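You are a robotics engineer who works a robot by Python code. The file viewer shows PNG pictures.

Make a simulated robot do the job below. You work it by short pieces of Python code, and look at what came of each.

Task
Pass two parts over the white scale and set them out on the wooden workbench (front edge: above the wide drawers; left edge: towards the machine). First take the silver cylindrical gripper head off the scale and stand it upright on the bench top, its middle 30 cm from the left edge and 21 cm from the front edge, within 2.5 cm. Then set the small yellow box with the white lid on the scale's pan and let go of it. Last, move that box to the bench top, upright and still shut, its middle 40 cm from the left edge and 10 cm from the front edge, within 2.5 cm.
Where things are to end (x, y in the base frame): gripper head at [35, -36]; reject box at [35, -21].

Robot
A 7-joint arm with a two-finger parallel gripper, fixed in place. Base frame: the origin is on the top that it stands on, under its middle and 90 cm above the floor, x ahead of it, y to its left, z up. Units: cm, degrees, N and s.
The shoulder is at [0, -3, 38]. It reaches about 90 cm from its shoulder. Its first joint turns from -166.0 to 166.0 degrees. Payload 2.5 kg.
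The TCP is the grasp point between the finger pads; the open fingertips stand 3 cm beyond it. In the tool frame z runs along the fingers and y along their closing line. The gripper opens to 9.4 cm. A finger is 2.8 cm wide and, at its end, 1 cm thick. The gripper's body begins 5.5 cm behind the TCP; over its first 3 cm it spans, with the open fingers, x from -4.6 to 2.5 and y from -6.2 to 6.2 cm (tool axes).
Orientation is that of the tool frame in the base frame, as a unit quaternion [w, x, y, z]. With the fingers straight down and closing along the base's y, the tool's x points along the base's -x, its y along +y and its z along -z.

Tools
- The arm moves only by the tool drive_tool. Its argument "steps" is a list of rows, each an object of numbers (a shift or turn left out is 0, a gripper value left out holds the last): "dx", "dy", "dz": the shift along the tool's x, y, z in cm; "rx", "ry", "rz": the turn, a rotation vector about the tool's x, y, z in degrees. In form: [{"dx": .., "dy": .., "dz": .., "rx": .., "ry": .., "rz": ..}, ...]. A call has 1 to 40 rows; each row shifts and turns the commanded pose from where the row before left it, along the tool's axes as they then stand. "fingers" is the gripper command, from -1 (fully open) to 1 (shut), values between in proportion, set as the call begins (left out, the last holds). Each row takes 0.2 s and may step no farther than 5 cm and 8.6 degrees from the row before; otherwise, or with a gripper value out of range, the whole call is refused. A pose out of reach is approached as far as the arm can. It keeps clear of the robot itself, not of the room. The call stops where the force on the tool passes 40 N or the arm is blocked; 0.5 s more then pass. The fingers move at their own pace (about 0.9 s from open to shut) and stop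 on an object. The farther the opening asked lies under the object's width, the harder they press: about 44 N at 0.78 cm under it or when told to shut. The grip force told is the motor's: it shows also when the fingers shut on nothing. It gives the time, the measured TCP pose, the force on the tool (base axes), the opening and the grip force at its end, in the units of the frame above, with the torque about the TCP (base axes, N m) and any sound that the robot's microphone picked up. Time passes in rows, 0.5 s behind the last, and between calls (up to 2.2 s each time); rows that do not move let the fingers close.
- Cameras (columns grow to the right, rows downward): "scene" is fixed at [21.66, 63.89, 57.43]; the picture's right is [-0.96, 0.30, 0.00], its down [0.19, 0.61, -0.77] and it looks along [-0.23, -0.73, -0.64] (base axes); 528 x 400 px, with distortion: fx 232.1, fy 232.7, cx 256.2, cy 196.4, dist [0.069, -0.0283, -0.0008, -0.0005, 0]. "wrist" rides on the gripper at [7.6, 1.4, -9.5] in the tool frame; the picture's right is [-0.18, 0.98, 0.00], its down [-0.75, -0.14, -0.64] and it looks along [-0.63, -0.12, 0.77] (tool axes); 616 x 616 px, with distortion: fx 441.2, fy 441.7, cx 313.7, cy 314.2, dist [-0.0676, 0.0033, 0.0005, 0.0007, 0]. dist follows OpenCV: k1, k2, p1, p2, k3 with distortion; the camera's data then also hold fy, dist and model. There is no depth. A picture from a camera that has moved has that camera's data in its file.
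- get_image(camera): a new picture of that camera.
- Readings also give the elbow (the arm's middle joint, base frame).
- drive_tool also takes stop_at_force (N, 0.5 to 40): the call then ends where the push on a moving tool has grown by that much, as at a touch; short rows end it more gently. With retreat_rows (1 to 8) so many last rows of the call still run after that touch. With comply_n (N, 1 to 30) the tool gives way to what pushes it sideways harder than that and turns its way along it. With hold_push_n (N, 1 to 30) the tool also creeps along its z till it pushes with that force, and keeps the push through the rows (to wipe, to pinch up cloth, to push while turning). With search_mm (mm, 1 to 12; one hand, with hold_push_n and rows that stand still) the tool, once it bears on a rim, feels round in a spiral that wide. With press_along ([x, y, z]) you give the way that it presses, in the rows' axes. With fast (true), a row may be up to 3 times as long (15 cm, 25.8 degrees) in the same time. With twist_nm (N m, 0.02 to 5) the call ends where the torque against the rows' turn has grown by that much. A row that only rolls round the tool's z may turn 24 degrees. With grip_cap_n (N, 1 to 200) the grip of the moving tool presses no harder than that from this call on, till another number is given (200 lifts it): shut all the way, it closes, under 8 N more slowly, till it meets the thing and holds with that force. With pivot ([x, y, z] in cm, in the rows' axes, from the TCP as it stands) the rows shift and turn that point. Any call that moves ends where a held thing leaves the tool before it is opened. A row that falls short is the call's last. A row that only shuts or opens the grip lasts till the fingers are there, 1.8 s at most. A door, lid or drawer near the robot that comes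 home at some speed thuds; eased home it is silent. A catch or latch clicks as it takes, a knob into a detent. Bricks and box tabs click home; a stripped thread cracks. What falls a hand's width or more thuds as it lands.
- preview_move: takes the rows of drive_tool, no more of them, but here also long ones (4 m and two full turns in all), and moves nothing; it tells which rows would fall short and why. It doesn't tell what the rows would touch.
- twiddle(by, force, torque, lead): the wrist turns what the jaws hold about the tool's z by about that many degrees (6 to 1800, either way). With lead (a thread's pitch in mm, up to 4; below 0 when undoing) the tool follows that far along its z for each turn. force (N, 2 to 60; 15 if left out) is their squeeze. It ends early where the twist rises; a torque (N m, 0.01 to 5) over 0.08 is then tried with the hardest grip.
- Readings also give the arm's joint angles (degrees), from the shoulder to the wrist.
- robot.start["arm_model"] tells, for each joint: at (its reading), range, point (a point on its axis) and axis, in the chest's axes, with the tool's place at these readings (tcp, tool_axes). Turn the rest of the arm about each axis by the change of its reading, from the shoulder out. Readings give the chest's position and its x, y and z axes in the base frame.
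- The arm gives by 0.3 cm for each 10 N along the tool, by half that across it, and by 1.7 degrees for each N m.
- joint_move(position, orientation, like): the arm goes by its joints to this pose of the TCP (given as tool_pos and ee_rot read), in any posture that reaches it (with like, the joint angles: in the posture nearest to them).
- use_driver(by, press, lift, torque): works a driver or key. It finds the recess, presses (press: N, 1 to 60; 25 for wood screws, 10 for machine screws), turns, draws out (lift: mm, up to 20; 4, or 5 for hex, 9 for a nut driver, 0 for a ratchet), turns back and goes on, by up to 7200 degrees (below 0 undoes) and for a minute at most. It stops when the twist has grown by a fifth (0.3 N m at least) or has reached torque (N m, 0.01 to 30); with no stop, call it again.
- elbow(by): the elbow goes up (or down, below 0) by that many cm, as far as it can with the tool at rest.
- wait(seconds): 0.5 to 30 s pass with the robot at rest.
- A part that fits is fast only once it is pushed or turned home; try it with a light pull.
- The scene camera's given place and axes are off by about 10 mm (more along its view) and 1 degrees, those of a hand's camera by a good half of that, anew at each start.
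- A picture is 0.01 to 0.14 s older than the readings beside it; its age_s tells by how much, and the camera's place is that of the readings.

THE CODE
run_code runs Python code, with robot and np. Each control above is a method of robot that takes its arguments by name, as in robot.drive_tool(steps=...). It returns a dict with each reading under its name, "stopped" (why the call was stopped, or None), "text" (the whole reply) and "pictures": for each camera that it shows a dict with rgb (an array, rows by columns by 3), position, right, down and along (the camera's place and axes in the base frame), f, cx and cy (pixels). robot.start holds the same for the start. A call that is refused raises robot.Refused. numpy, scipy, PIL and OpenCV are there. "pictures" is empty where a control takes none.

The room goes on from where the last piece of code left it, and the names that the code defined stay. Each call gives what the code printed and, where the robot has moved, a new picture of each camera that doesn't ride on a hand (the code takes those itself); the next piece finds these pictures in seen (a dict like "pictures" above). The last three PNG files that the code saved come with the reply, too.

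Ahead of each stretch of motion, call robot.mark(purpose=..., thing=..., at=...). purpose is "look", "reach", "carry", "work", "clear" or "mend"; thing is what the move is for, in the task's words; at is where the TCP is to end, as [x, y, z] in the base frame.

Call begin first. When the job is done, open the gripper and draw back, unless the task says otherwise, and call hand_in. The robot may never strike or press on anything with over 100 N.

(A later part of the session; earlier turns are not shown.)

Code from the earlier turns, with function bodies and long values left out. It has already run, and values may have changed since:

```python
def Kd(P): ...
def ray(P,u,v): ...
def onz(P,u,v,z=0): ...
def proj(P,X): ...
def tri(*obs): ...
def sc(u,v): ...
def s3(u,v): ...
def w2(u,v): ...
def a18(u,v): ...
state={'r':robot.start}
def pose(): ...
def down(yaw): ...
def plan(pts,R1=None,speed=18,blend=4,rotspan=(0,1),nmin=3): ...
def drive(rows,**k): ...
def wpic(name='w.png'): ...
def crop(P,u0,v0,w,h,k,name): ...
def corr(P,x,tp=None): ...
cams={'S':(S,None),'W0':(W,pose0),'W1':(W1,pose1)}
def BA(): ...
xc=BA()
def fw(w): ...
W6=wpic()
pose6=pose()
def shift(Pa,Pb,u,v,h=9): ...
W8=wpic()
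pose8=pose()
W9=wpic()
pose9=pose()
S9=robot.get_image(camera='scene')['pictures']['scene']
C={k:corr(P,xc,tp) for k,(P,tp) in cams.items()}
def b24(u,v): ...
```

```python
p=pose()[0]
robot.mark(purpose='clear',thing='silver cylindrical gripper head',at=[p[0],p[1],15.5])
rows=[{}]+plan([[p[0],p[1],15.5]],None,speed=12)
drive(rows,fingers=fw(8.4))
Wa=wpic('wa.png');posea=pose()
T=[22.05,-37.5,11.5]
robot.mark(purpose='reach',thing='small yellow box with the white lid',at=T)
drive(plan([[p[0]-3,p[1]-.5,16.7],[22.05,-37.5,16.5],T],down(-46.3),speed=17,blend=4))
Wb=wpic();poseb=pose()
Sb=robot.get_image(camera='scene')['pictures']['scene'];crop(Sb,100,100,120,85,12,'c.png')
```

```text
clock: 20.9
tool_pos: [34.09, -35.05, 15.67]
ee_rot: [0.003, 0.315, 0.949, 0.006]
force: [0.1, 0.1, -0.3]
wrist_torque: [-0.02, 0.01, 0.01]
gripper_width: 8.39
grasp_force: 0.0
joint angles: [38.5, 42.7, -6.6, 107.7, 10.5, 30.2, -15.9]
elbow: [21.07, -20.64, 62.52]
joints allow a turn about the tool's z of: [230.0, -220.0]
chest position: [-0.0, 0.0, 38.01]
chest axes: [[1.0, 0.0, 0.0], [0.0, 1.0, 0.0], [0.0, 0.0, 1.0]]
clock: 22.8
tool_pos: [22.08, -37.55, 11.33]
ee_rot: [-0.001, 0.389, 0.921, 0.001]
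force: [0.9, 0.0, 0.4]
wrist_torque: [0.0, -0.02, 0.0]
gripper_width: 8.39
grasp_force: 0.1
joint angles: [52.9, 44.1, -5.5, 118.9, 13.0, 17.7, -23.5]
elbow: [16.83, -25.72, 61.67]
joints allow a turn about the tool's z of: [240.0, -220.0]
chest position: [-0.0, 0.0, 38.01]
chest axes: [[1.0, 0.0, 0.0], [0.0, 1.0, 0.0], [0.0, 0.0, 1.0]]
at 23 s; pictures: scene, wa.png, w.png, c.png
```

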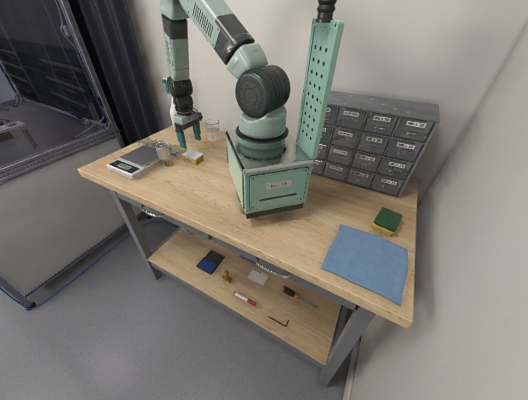

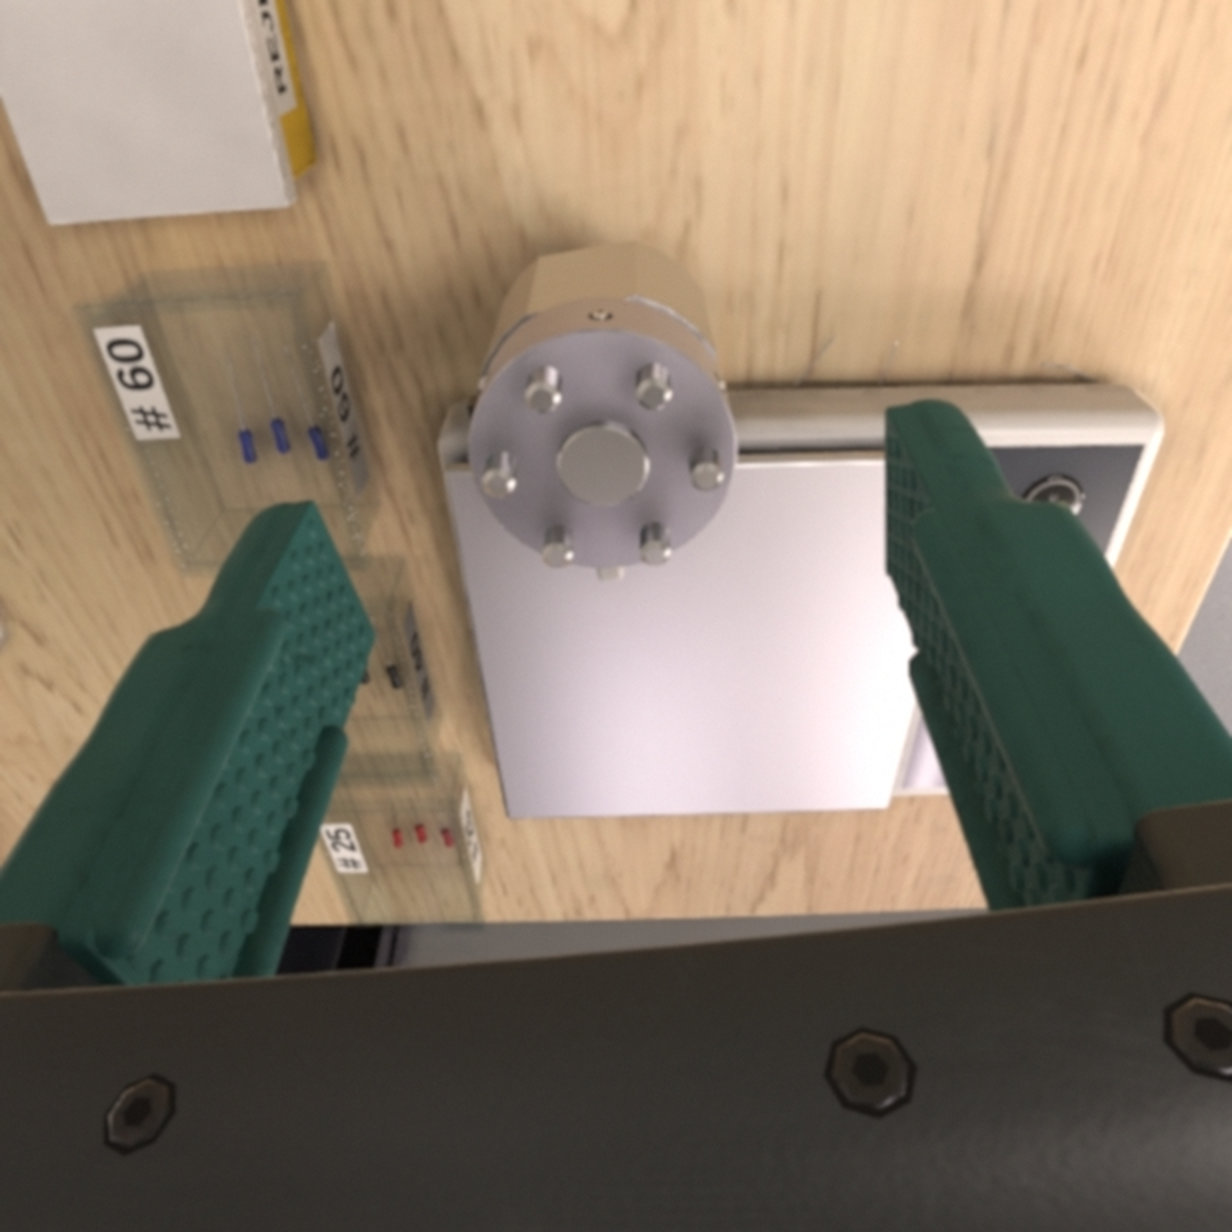

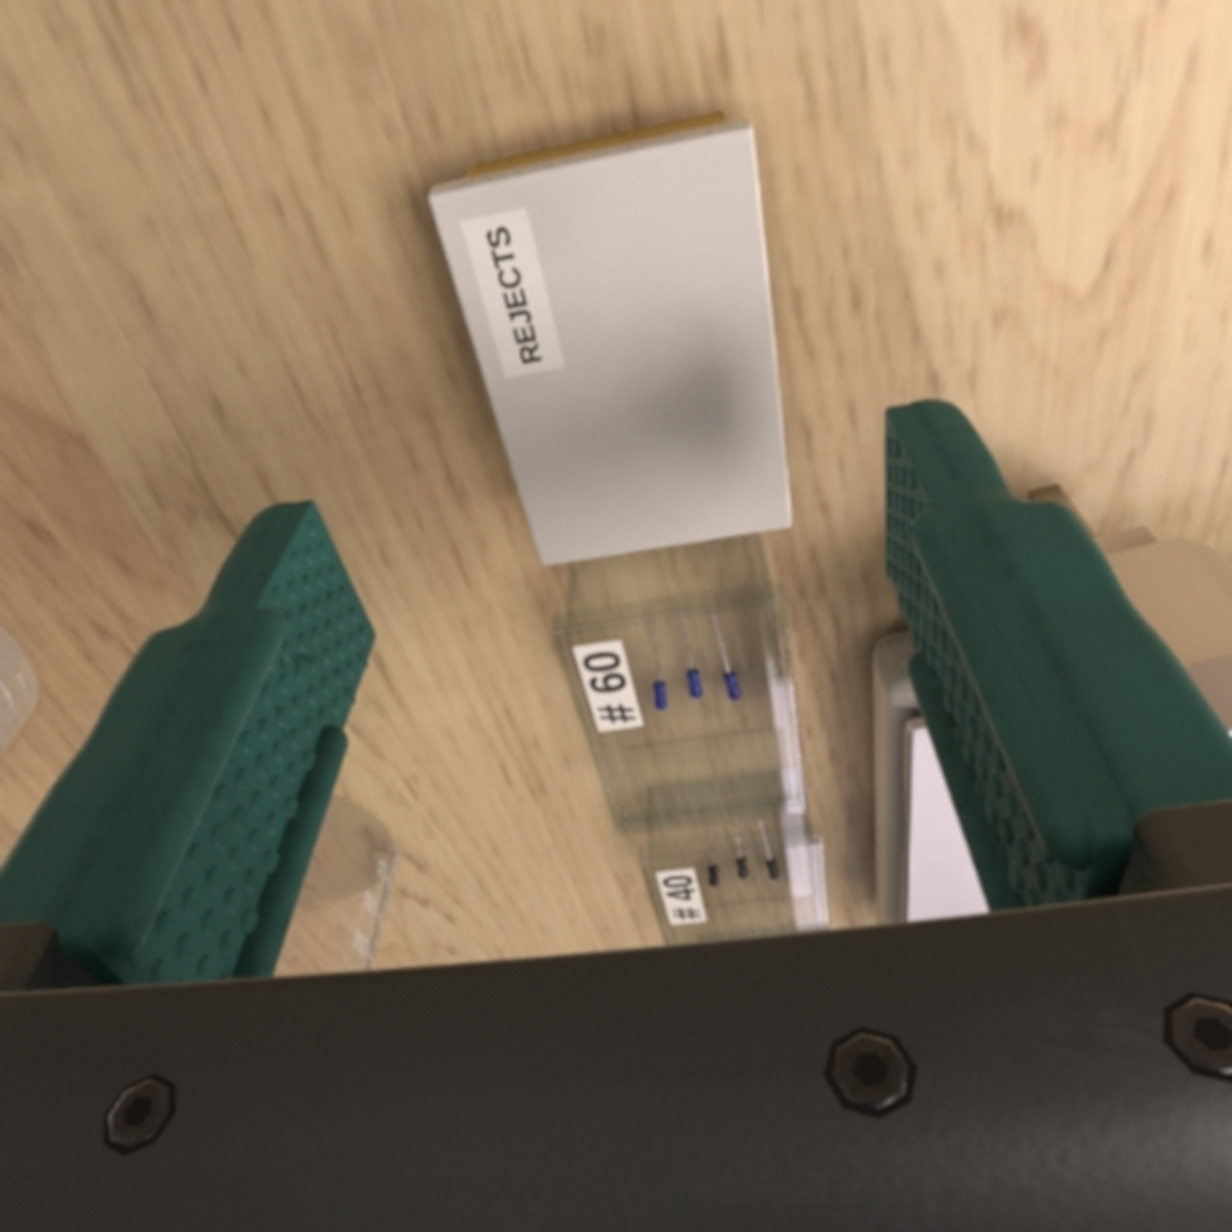

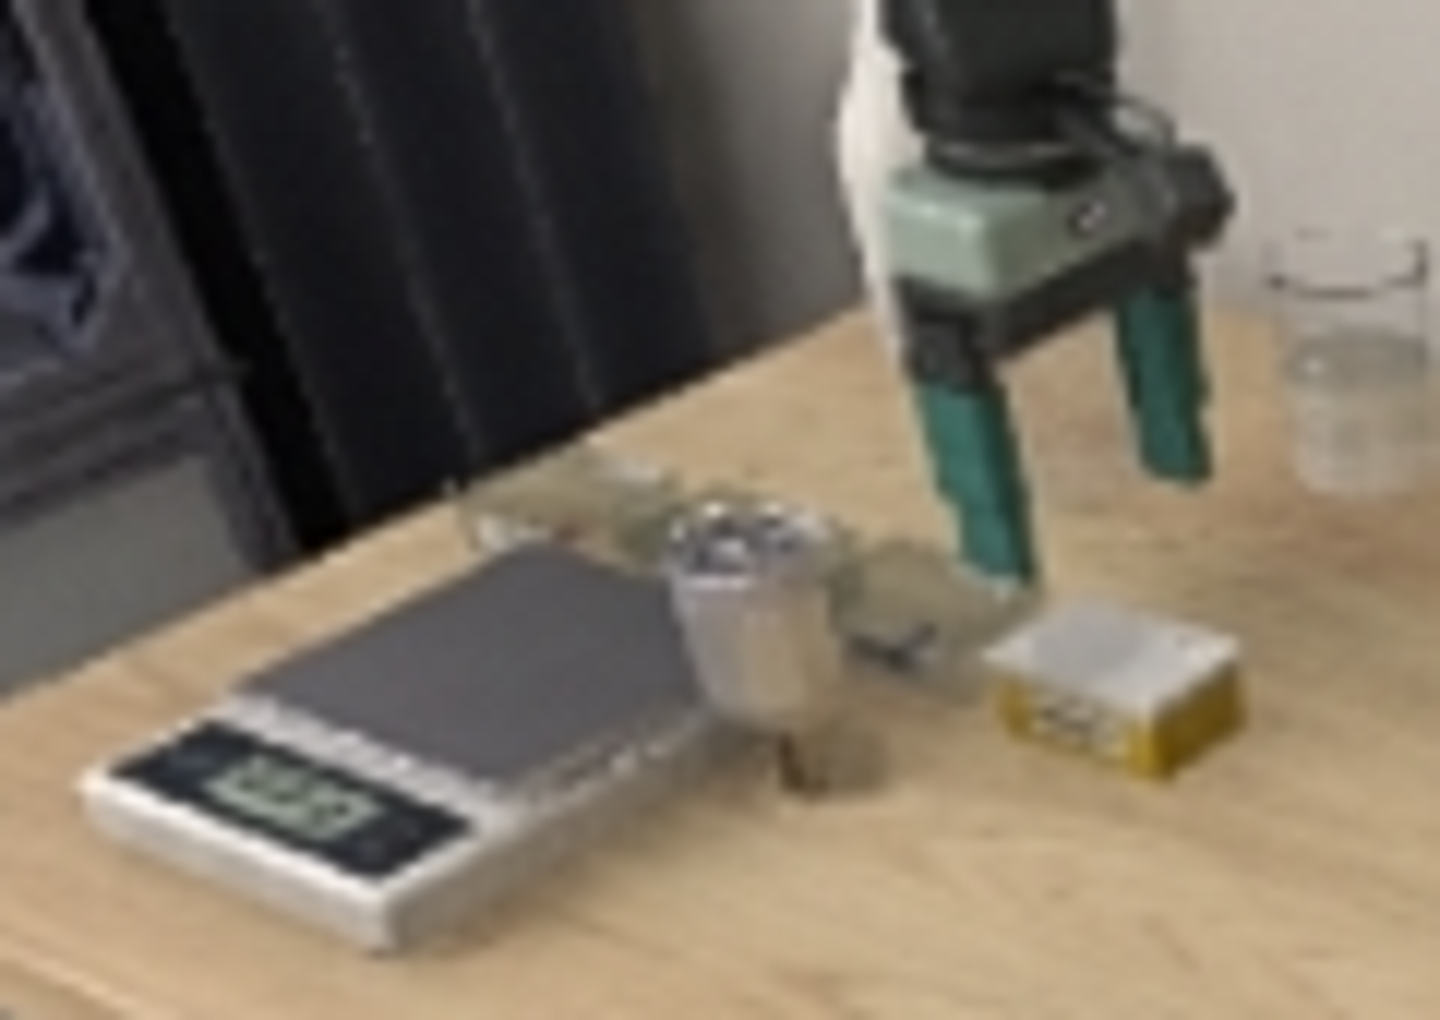

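```python
cams.update(Wa=(Wa,posea),Wb=(Wb,poseb))
C={k:corr(P,xc,tp) for k,(P,tp) in cams.items()}
print('lid FL',tri((C['Wa'],*w2(289,207)),(C['Wb'],*w2(791,525)),(C['W6'],*w2(163,325))))
print('lid BL',tri((C['Wa'],*w2(49,225)),(C['Wb'],*w2(544,565)),(C['W1'],*w2(43,49))))
for z in (3.0,3.3):
    L=np.array([onz(C['Wb'],*w2(*p),z) for p in [(791,525),(752,126),(429,195),(544,565)]])
    print(L,L.mean(0),[ (round(float(np.linalg.norm(d)),2),round(float(np.degrees(np.arctan2(d[1],d[0]))),1)) for d in L-np.roll(L,-1,0)])
B=np.array([onz(C['Wb'],*w2(*p),0) for p in [(722,112),(472,166)]]);print(B,np.linalg.norm(B[0]-B[1]),onz(C['Wa'],*w2(316,160),0))
H=onz(C['Wa'],*w2(603,467),10.5);print('head',H)
print('head in tool at grasp',down(-46.3).inv().apply(H-[*L.mean(0)[:2],3.5]))
crop(Wb,205,40,190,80,7,'a.png')
```

```text
lid FL (array([ 27.23, -38.  ,   3.66]), [0.06, 0.02, 0.05])
lid BL (array([ 23.25, -42.  ,   3.62]), [0.03, 0.01, 0.03])
[[ 27.56 -38.27   3.  ]
 [ 21.66 -32.32   3.  ]
 [ 17.49 -36.47   3.  ]
 [ 23.43 -42.42   3.  ]] [ 22.54 -37.37   3.  ] [(8.38, -45.2), (5.89, 44.9), (8.41, 135.0), (5.85, -134.9)]
[[ 27.4  -38.14   3.3 ]
 [ 21.6  -32.3    3.3 ]
 [ 17.5  -36.38   3.3 ]
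 [ 23.35 -42.22   3.3 ]] [ 22.46 -37.26   3.3 ] [(8.24, -45.2), (5.79, 44.9), (8.26, 135.0), (5.75, -134.9)]
[[ 21.56 -32.65   0.  ]
 [ 17.83 -36.38   0.  ]] 5.278967369617862 [ 26.83 -38.02   0.  ]
head [ 34.3  -35.18  10.5 ]
head in tool at grasp [-6.67  9.99 -7.  ]
at 23 s; pictures: a.png
```

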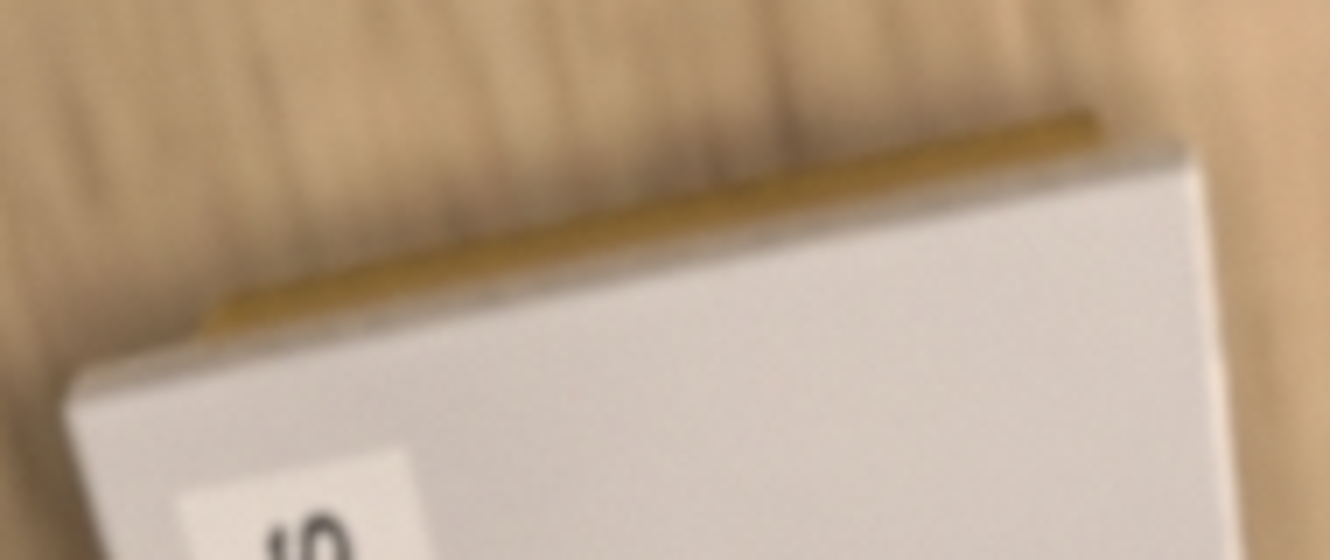

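```python
T=[22.3,-37.15,3.7]
robot.mark(purpose='reach',thing='small yellow box with the white lid',at=T)
drive(plan([T],down(-45.1),speed=11))
Wc=wpic('wa.png');posec=pose()
Sc=robot.get_image(camera='scene')['pictures']['scene'];crop(Sc,100,100,120,85,12,'c.png')
```

```text
clock: 24.5
tool_pos: [22.37, -37.24, 3.8]
ee_rot: [0.0, 0.385, 0.923, -0.003]
force: [-0.4, 0.1, 0.5]
wrist_torque: [-0.03, -0.02, 0.0]
gripper_width: 8.39
grasp_force: 0.1
joint angles: [54.3, 55.4, -2.9, 116.0, 13.6, 8.8, -24.1]
elbow: [18.47, -29.22, 55.81]
joints allow a turn about the tool's z of: [250.0, -230.0]
chest position: [-0.0, 0.0, 38.01]
chest axes: [[1.0, 0.0, 0.0], [0.0, 1.0, 0.0], [0.0, 0.0, 1.0]]
at 24 s; pictures: scene, wa.png, c.png
```

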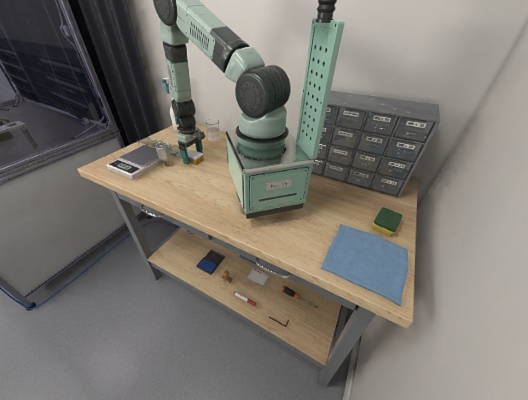

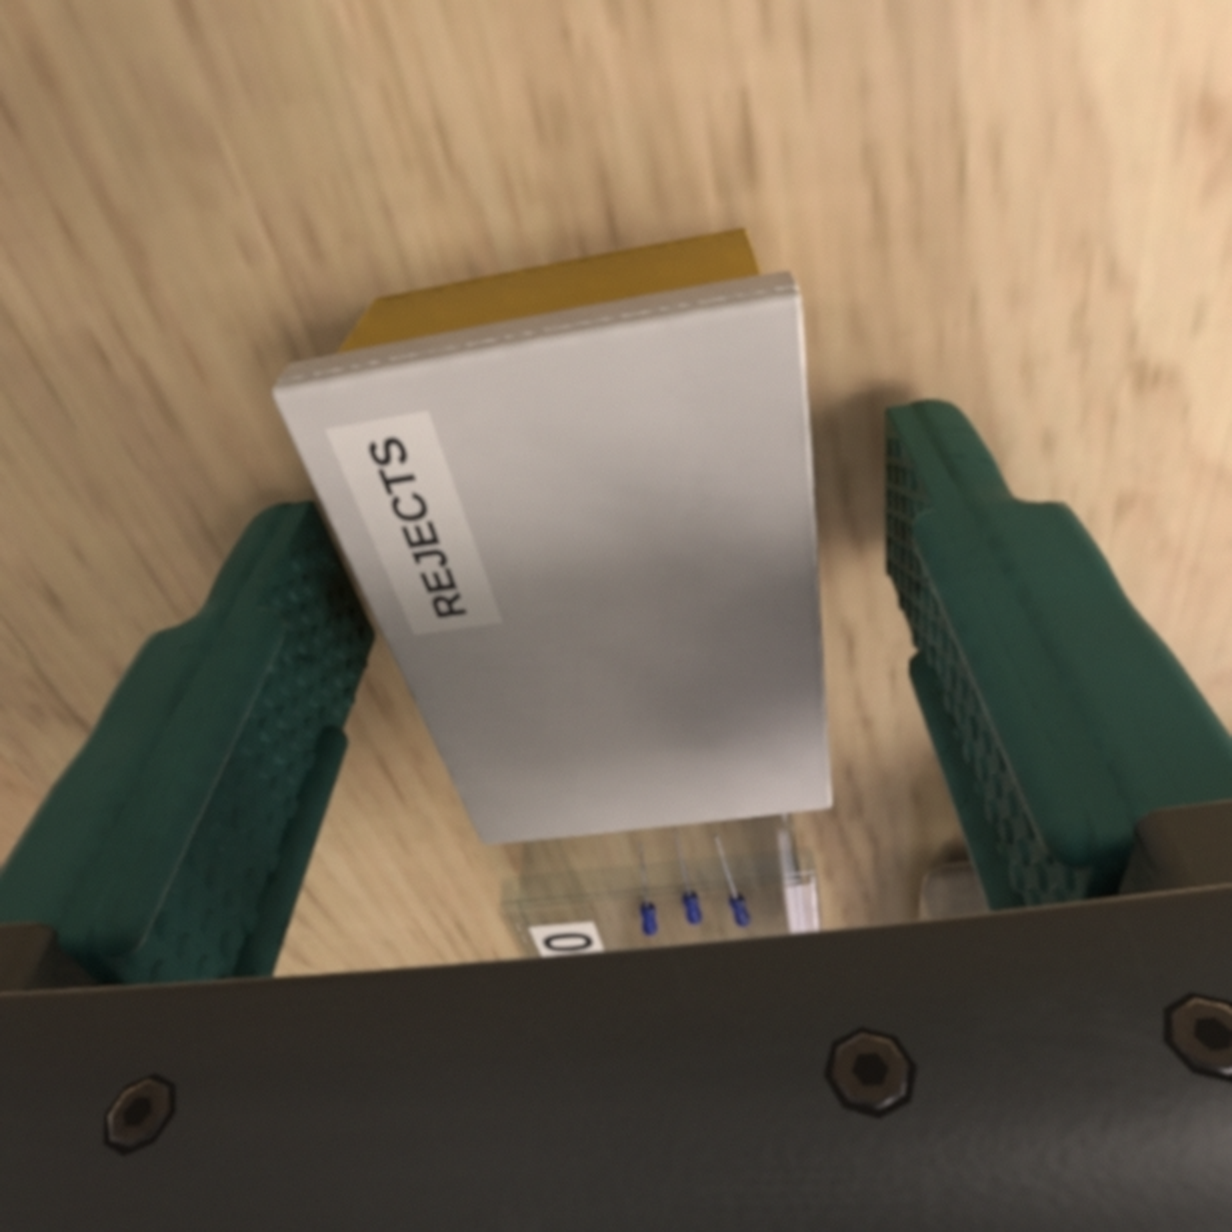

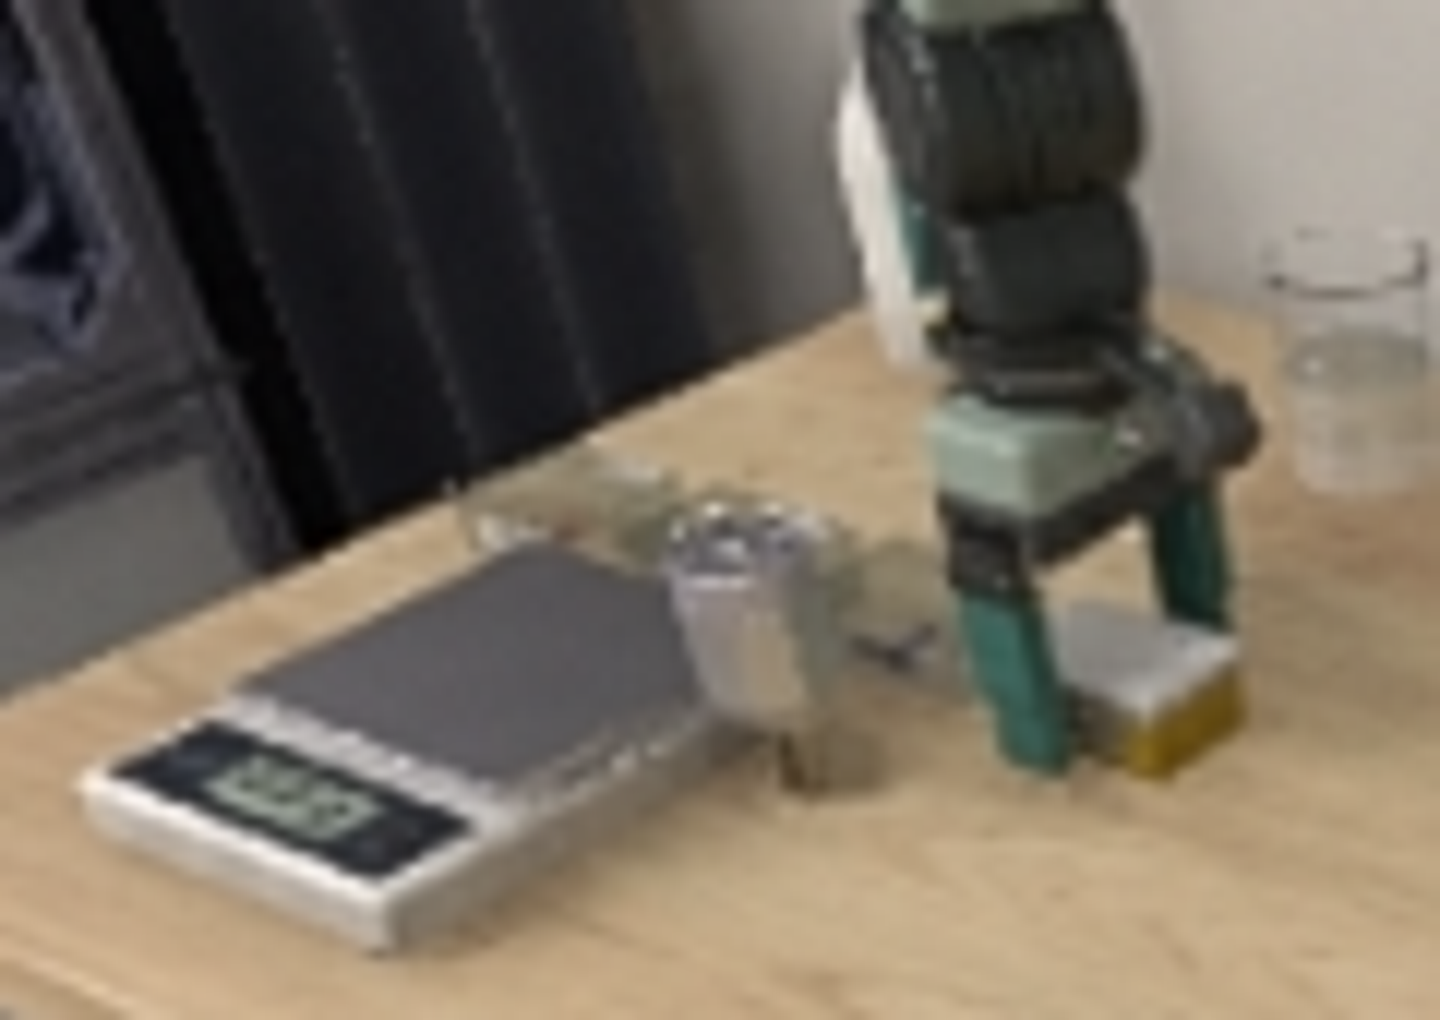

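```python
robot.mark(purpose='reach',thing='small yellow box with the white lid',at=posec[0].tolist())
drive([{}]*2,fingers=1,grip_cap_n=15)
Wd=wpic('wa.png');posed=pose()
robot.mark(purpose='carry',thing='small yellow box with the white lid',at=[44,-41.4,7.8])
drive([dict(dz=-.3)]*2)
We=wpic();posee=pose()
```

```text
clock: 26.6
tool_pos: [22.38, -37.24, 3.8]
ee_rot: [0.0, 0.385, 0.923, -0.003]
force: [0.8, -0.3, 0.3]
mean force: [-0.08, -0.35, -0.12]
wrist_torque: [0.03, -0.01, -0.02]
gripper_width: 6.03
grasp_force: 12.5
joint angles: [54.3, 55.4, -2.9, 116.0, 13.6, 8.8, -24.1]
elbow: [18.47, -29.22, 55.81]
joints allow a turn about the tool's z of: [250.0, -230.0]
chest position: [-0.0, 0.0, 38.01]
chest axes: [[1.0, 0.0, 0.0], [0.0, 1.0, 0.0], [0.0, 0.0, 1.0]]
clock: 27.3
tool_pos: [22.33, -37.09, 4.51]
ee_rot: [-0.001, 0.385, 0.923, -0.002]
force: [-0.5, -0.4, 0.2]
wrist_torque: [0.01, -0.01, -0.01]
gripper_width: 6.03
grasp_force: 12.3
joint angles: [54.1, 54.3, -3.0, 116.5, 13.5, 9.4, -24.0]
elbow: [18.56, -29.05, 56.48]
joints allow a turn about the tool's z of: [250.0, -230.0]
chest position: [-0.0, 0.0, 38.01]
chest axes: [[1.0, 0.0, 0.0], [0.0, 1.0, 0.0], [0.0, 0.0, 1.0]]
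at 27 s; pictures: scene, wa.png, w.png
```

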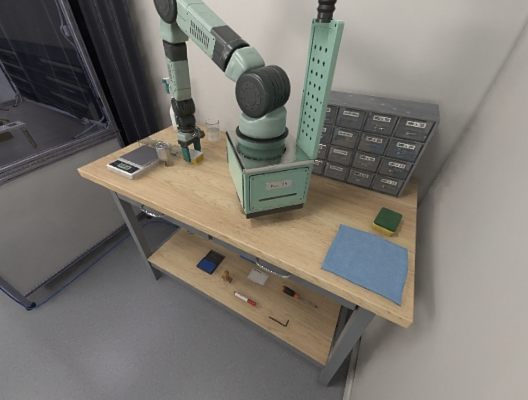

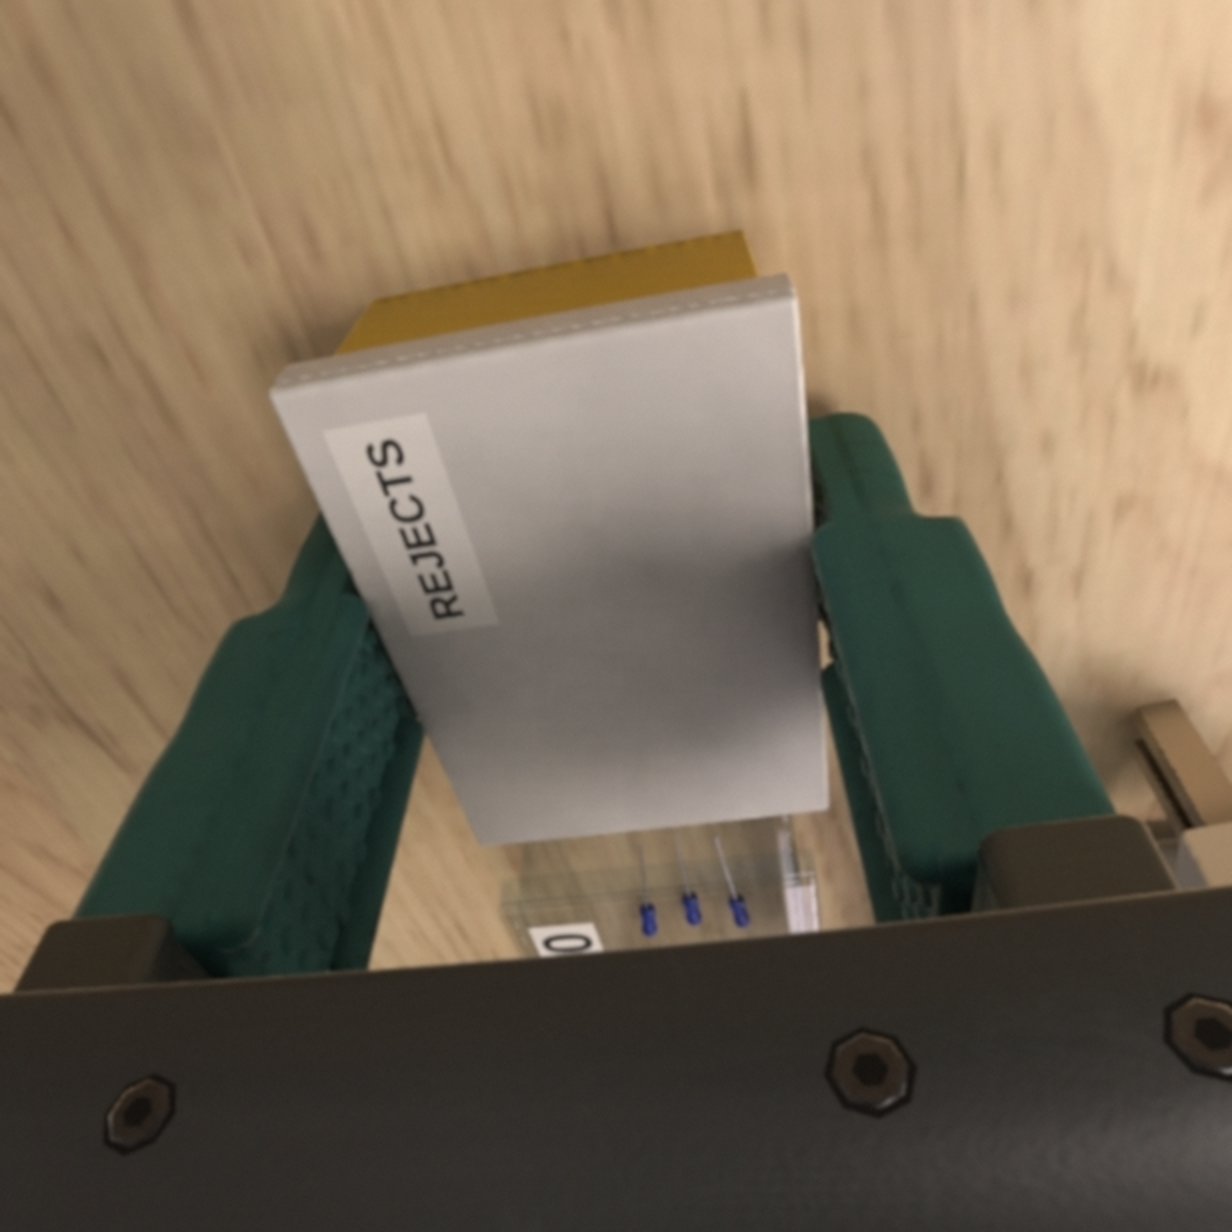

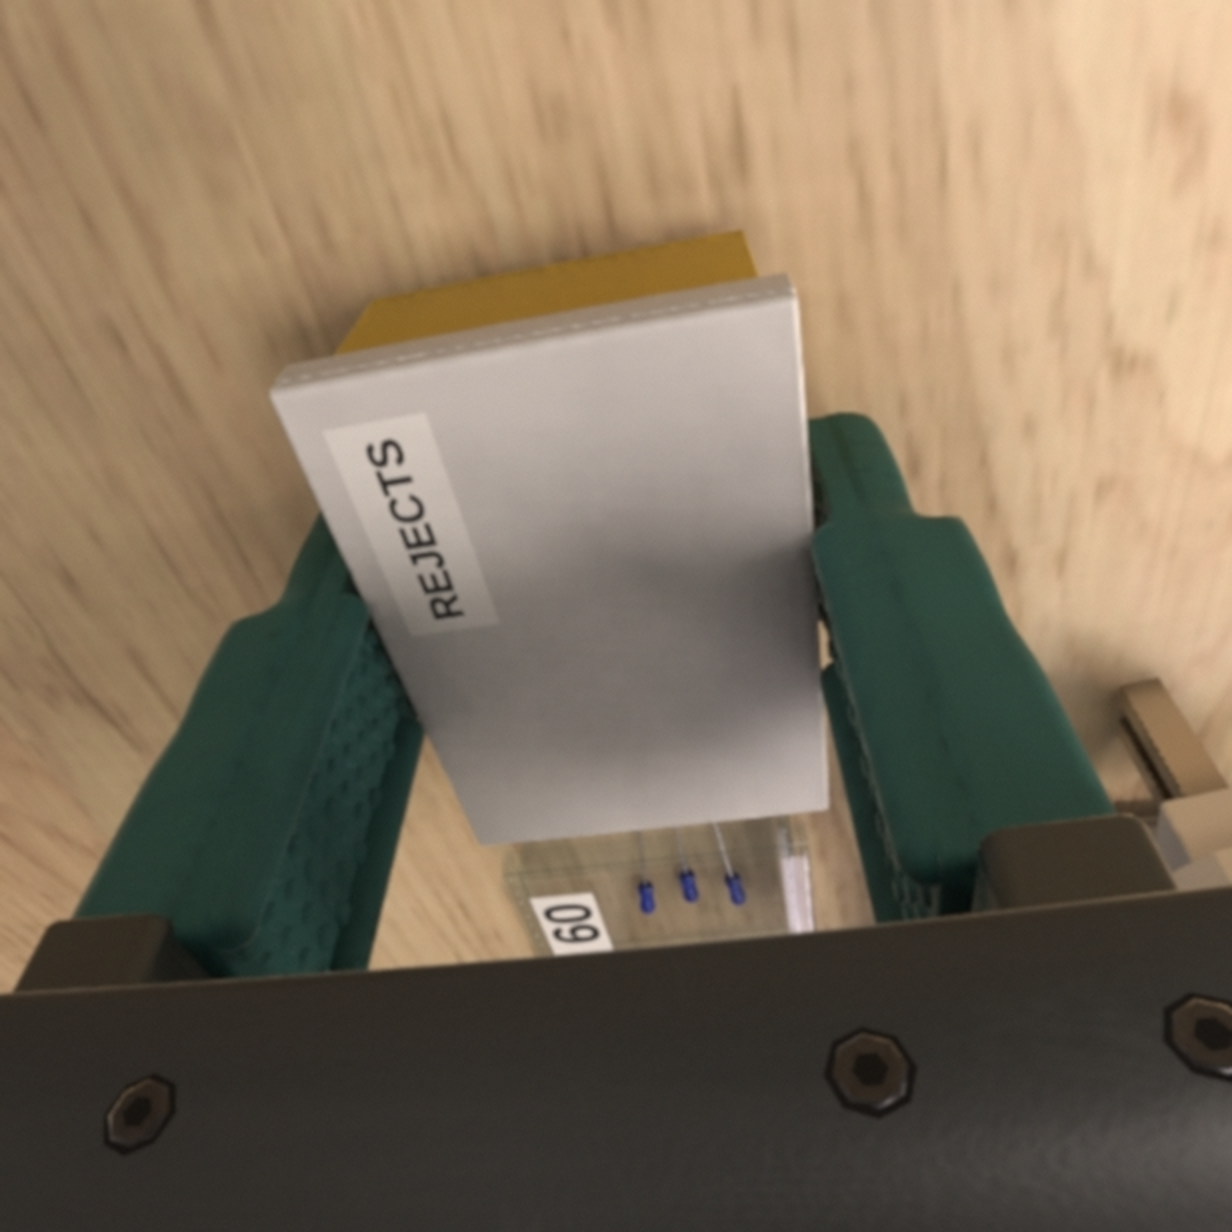

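```python
p=pose()[0]
T=[44.0,-41.4,8.8]
robot.mark(purpose='carry',thing='small yellow box with the white lid',at=[44,-41.4,7.9])
r=drive(plan([[p[0],p[1],18.2],[T[0],T[1],18.2],T],down(-45.1),speed=22,blend=4.5))
if r['stopped'] is None:
    drive([dict(dz=.15)]*3+[dict(dz=.1)]*9,stop_at_force=3)
Wf=wpic();posef=pose()
Sf=robot.get_image(camera='scene')['pictures']['scene'];crop(Sf,90,100,120,85,12,'c.png')
```

```text
clock: 30.8
tool_pos: [44.02, -41.52, 8.84]
ee_rot: [0.0, 0.385, 0.923, 0.002]
force: [-1.0, 0.1, -0.2]
wrist_torque: [0.0, -0.01, -0.01]
gripper_width: 6.03
grasp_force: 13.1
joint angles: [36.0, 63.5, -9.0, 75.6, 12.4, 42.0, -4.0]
elbow: [27.7, -23.68, 51.19]
joints allow a turn about the tool's z of: [200.0, -210.0]
chest position: [-0.0, 0.0, 38.01]
chest axes: [[1.0, 0.0, 0.0], [0.0, 1.0, 0.0], [0.0, 0.0, 1.0]]
clock: 33.8
tool_pos: [43.87, -41.5, 7.76]
ee_rot: [0.0, 0.385, 0.923, 0.001]
force: [0.3, -0.1, 0.7]
wrist_torque: [-0.04, -0.01, 0.02]
gripper_width: 6.03
grasp_force: 13.2
joint angles: [36.1, 64.8, -8.9, 75.1, 12.5, 41.1, -4.1]
elbow: [27.67, -24.09, 50.21]
joints allow a turn about the tool's z of: [200.0, -210.0]
chest position: [-0.0, 0.0, 38.01]
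chest axes: [[1.0, 0.0, 0.0], [0.0, 1.0, 0.0], [0.0, 0.0, 1.0]]
stopped in row 12: the force on the tool changed by as much as was asked; the commanded pose now lies on the row's line, as far along as the tool got
at 34 s; pictures: scene, w.png, c.png
```

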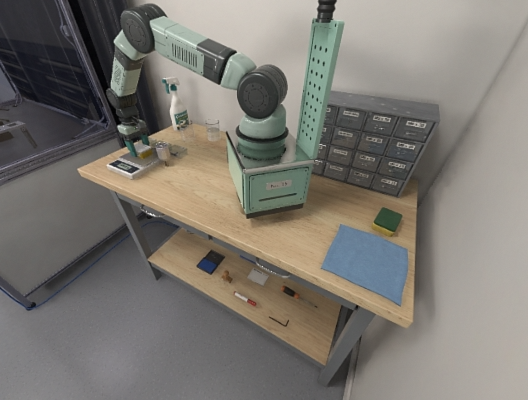

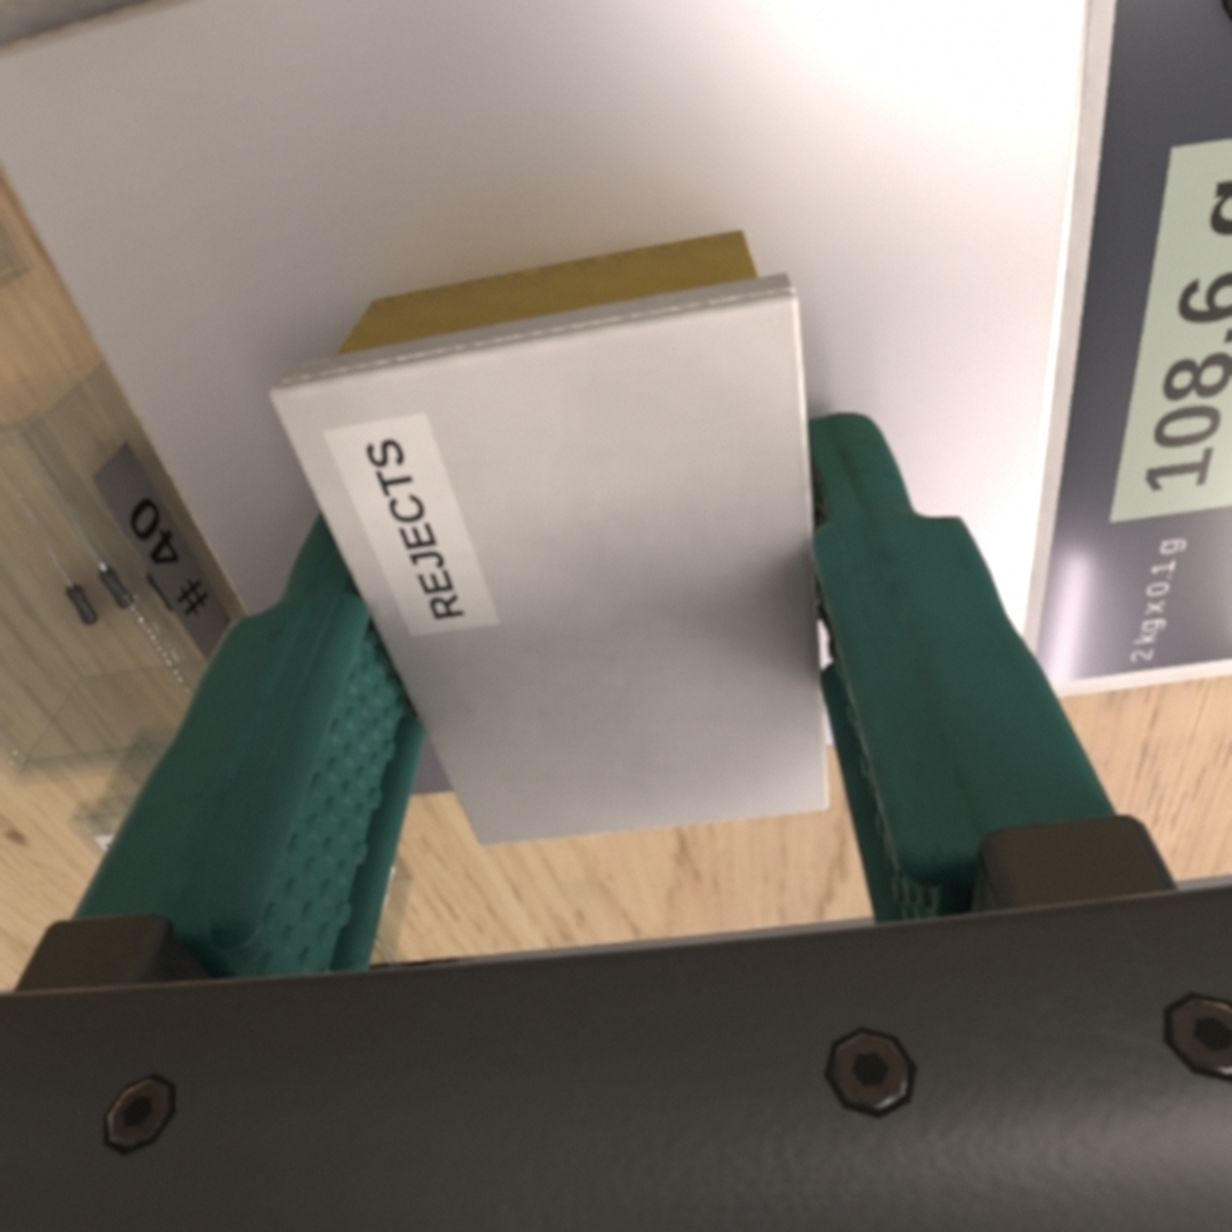

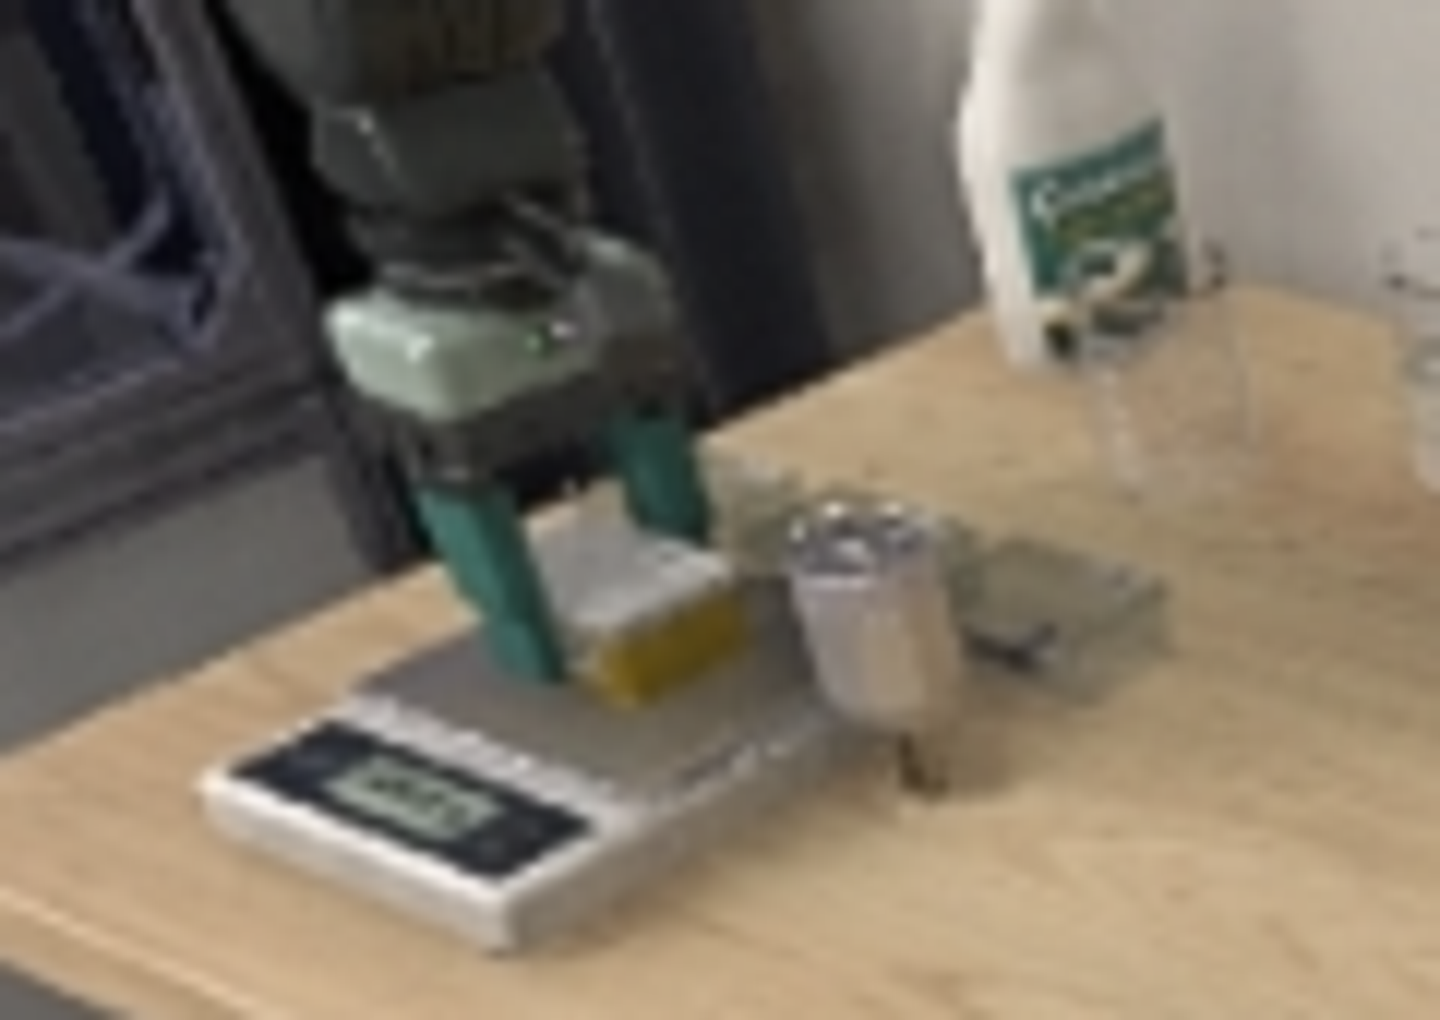

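```python
robot.mark(purpose='clear',thing='small yellow box with the white lid',at=posef[0].tolist())
drive([{}]*2,fingers=-1)
r=robot.wait(seconds=2.5);state['r']=r;print(r['text'])
Wg=wpic();poseg=pose()
```

```text
clock: 34.7
tool_pos: [43.86, -41.5, 7.75]
ee_rot: [0.0, 0.385, 0.923, 0.001]
force: [0.8, -0.6, -0.8]
mean force: [0.08, -0.13, 0.31]
wrist_torque: [0.03, -0.02, 0.04]
gripper_width: 9.39
grasp_force: 0.0
joint angles: [36.1, 64.8, -8.9, 75.1, 12.5, 41.1, -4.1]
elbow: [27.67, -24.09, 50.21]
joints allow a turn about the tool's z of: [200.0, -210.0]
chest position: [-0.0, 0.0, 38.01]
chest axes: [[1.0, 0.0, 0.0], [0.0, 1.0, 0.0], [0.0, 0.0, 1.0]]
clock: 37.2
tool_pos: [43.87, -41.5, 7.75]
ee_rot: [0.0, 0.385, 0.923, 0.001]
force: [0.5, 0.4, 0.4]
mean force: [-0.05, 0.0, 0.2]
wrist_torque: [0.01, 0.01, 0.02]
gripper_width: 9.39
grasp_force: 0.0
joint angles: [36.1, 64.8, -8.9, 75.1, 12.5, 41.1, -4.1]
elbow: [27.67, -24.09, 50.21]
chest position: [-0.0, 0.0, 38.01]
chest axes: [[1.0, 0.0, 0.0], [0.0, 1.0, 0.0], [0.0, 0.0, 1.0]]
at 37 s; pictures: scene, w.png
```

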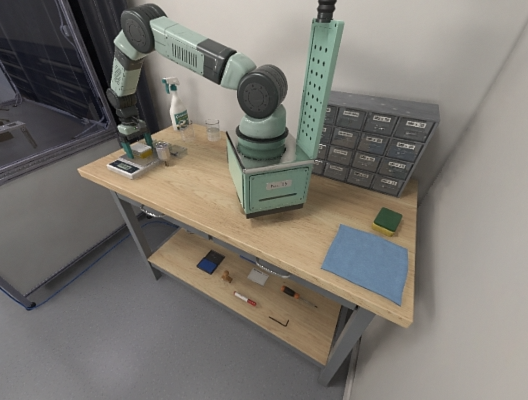

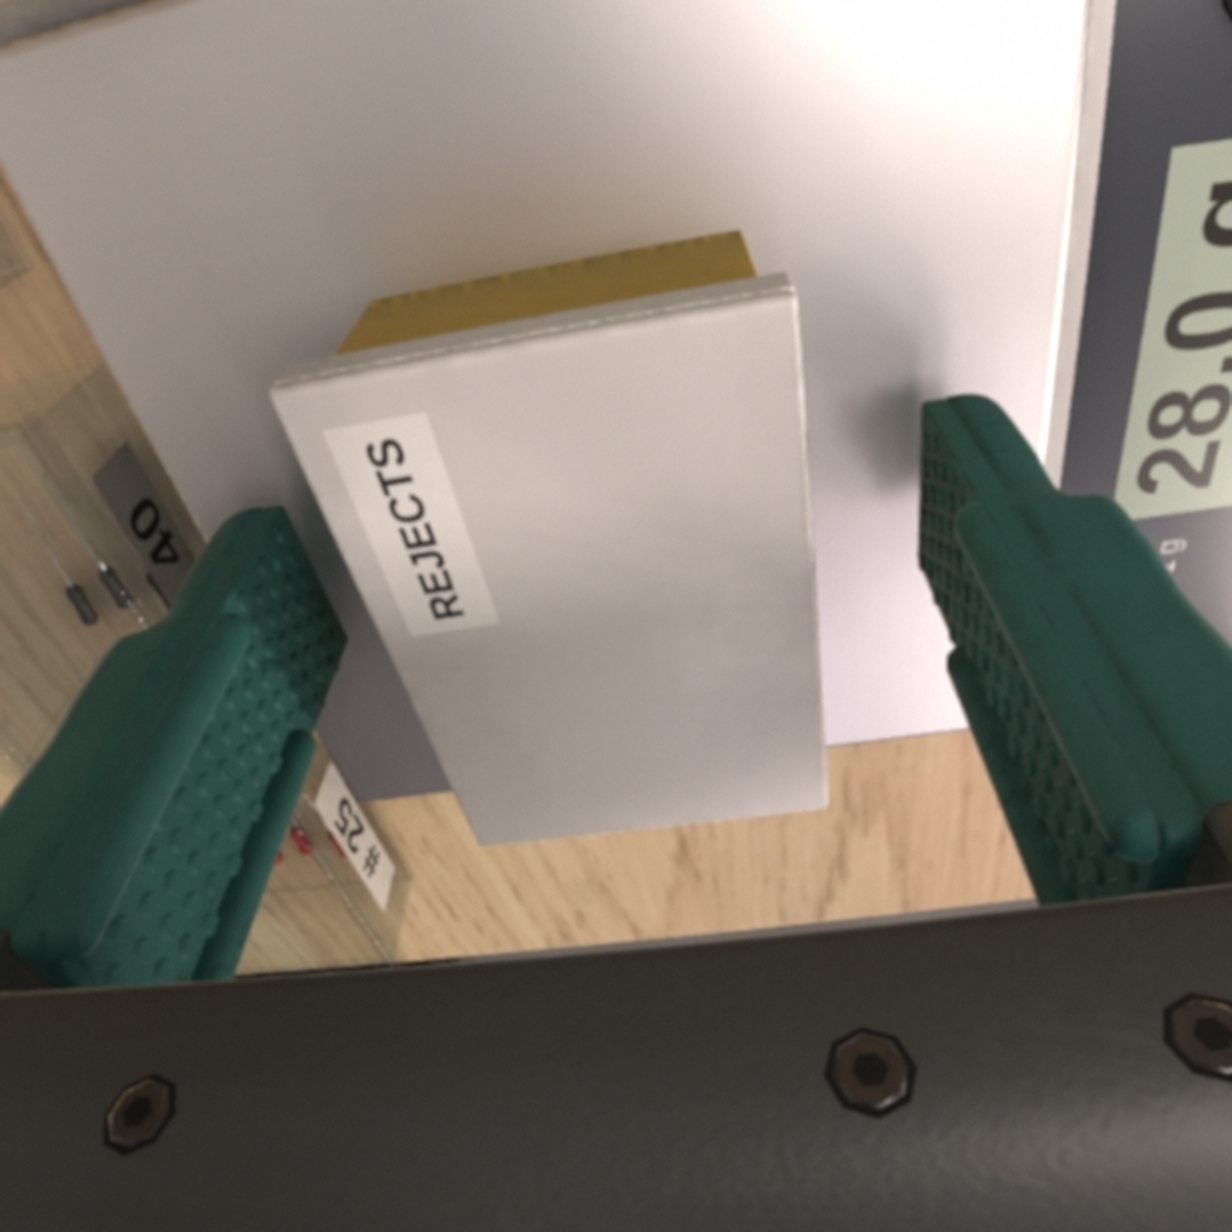

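```python
robot.mark(purpose='reach',thing='small yellow box with the white lid',at=poseg[0].tolist())
r=drive([{}]*2,fingers=1,grip_cap_n=15)
assert 5.5<r['gripper_width']<6.3 and r['grasp_force']>8
p=pose()[0]
T=[35.3,-21.1,4.5]
robot.mark(purpose='carry',thing='small yellow box with the white lid',at=[35.3,-21.1,3.7])
r=drive(plan([[p[0],p[1],17.8],[T[0],T[1],17.8],T],down(-45.1),speed=22,blend=4.5))
if r['stopped'] is None:
    drive([dict(dz=.15)]*3+[dict(dz=.1)]*8,stop_at_force=3)
Wh=wpic();poseh=pose()
Sh=robot.get_image(camera='scene')['pictures']['scene'];crop(Sh,90,110,120,85,12,'c.png')
```

```text
clock: 40.2
tool_pos: [43.86, -41.5, 7.72]
ee_rot: [0.0, 0.385, 0.923, 0.001]
force: [-0.1, -0.3, -0.4]
mean force: [-0.12, -0.02, -0.08]
wrist_torque: [0.0, 0.03, 0.03]
gripper_width: 6.04
grasp_force: 12.0
joint angles: [36.1, 64.8, -8.9, 75.1, 12.5, 41.1, -4.1]
elbow: [27.67, -24.09, 50.21]
joints allow a turn about the tool's z of: [200.0, -210.0]
chest position: [-0.0, 0.0, 38.01]
chest axes: [[1.0, 0.0, 0.0], [0.0, 1.0, 0.0], [0.0, 0.0, 1.0]]
clock: 43.6
tool_pos: [35.31, -21.08, 4.29]
ee_rot: [-0.002, 0.382, 0.924, 0.0]
force: [0.6, -0.6, 0.5]
wrist_torque: [0.01, 0.02, 0.05]
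gripper_width: 6.04
grasp_force: 12.3
joint angles: [24.6, 54.2, -2.9, 118.2, 16.0, 8.2, 2.6]
elbow: [29.02, -16.13, 56.19]
joints allow a turn about the tool's z of: [220.0, -260.0]
chest position: [-0.0, 0.0, 38.01]
chest axes: [[1.0, 0.0, 0.0], [0.0, 1.0, 0.0], [0.0, 0.0, 1.0]]
clock: 45.6
tool_pos: [35.34, -21.1, 3.78]
ee_rot: [-0.002, 0.382, 0.924, 0.0]
force: [0.4, 0.8, 0.9]
wrist_torque: [0.01, -0.04, 0.03]
gripper_width: 6.04
grasp_force: 12.3
joint angles: [24.8, 55.0, -2.6, 117.9, 16.0, 7.7, 2.6]
elbow: [29.1, -16.71, 55.99]
joints allow a turn about the tool's z of: [220.0, -260.0]
chest position: [-0.0, 0.0, 38.01]
chest axes: [[1.0, 0.0, 0.0], [0.0, 1.0, 0.0], [0.0, 0.0, 1.0]]
stopped in row 8: the force on the tool changed by as much as was asked; the commanded pose now lies on the row's line, as far along as the tool got
at 46 s; pictures: scene, w.png, c.png
```

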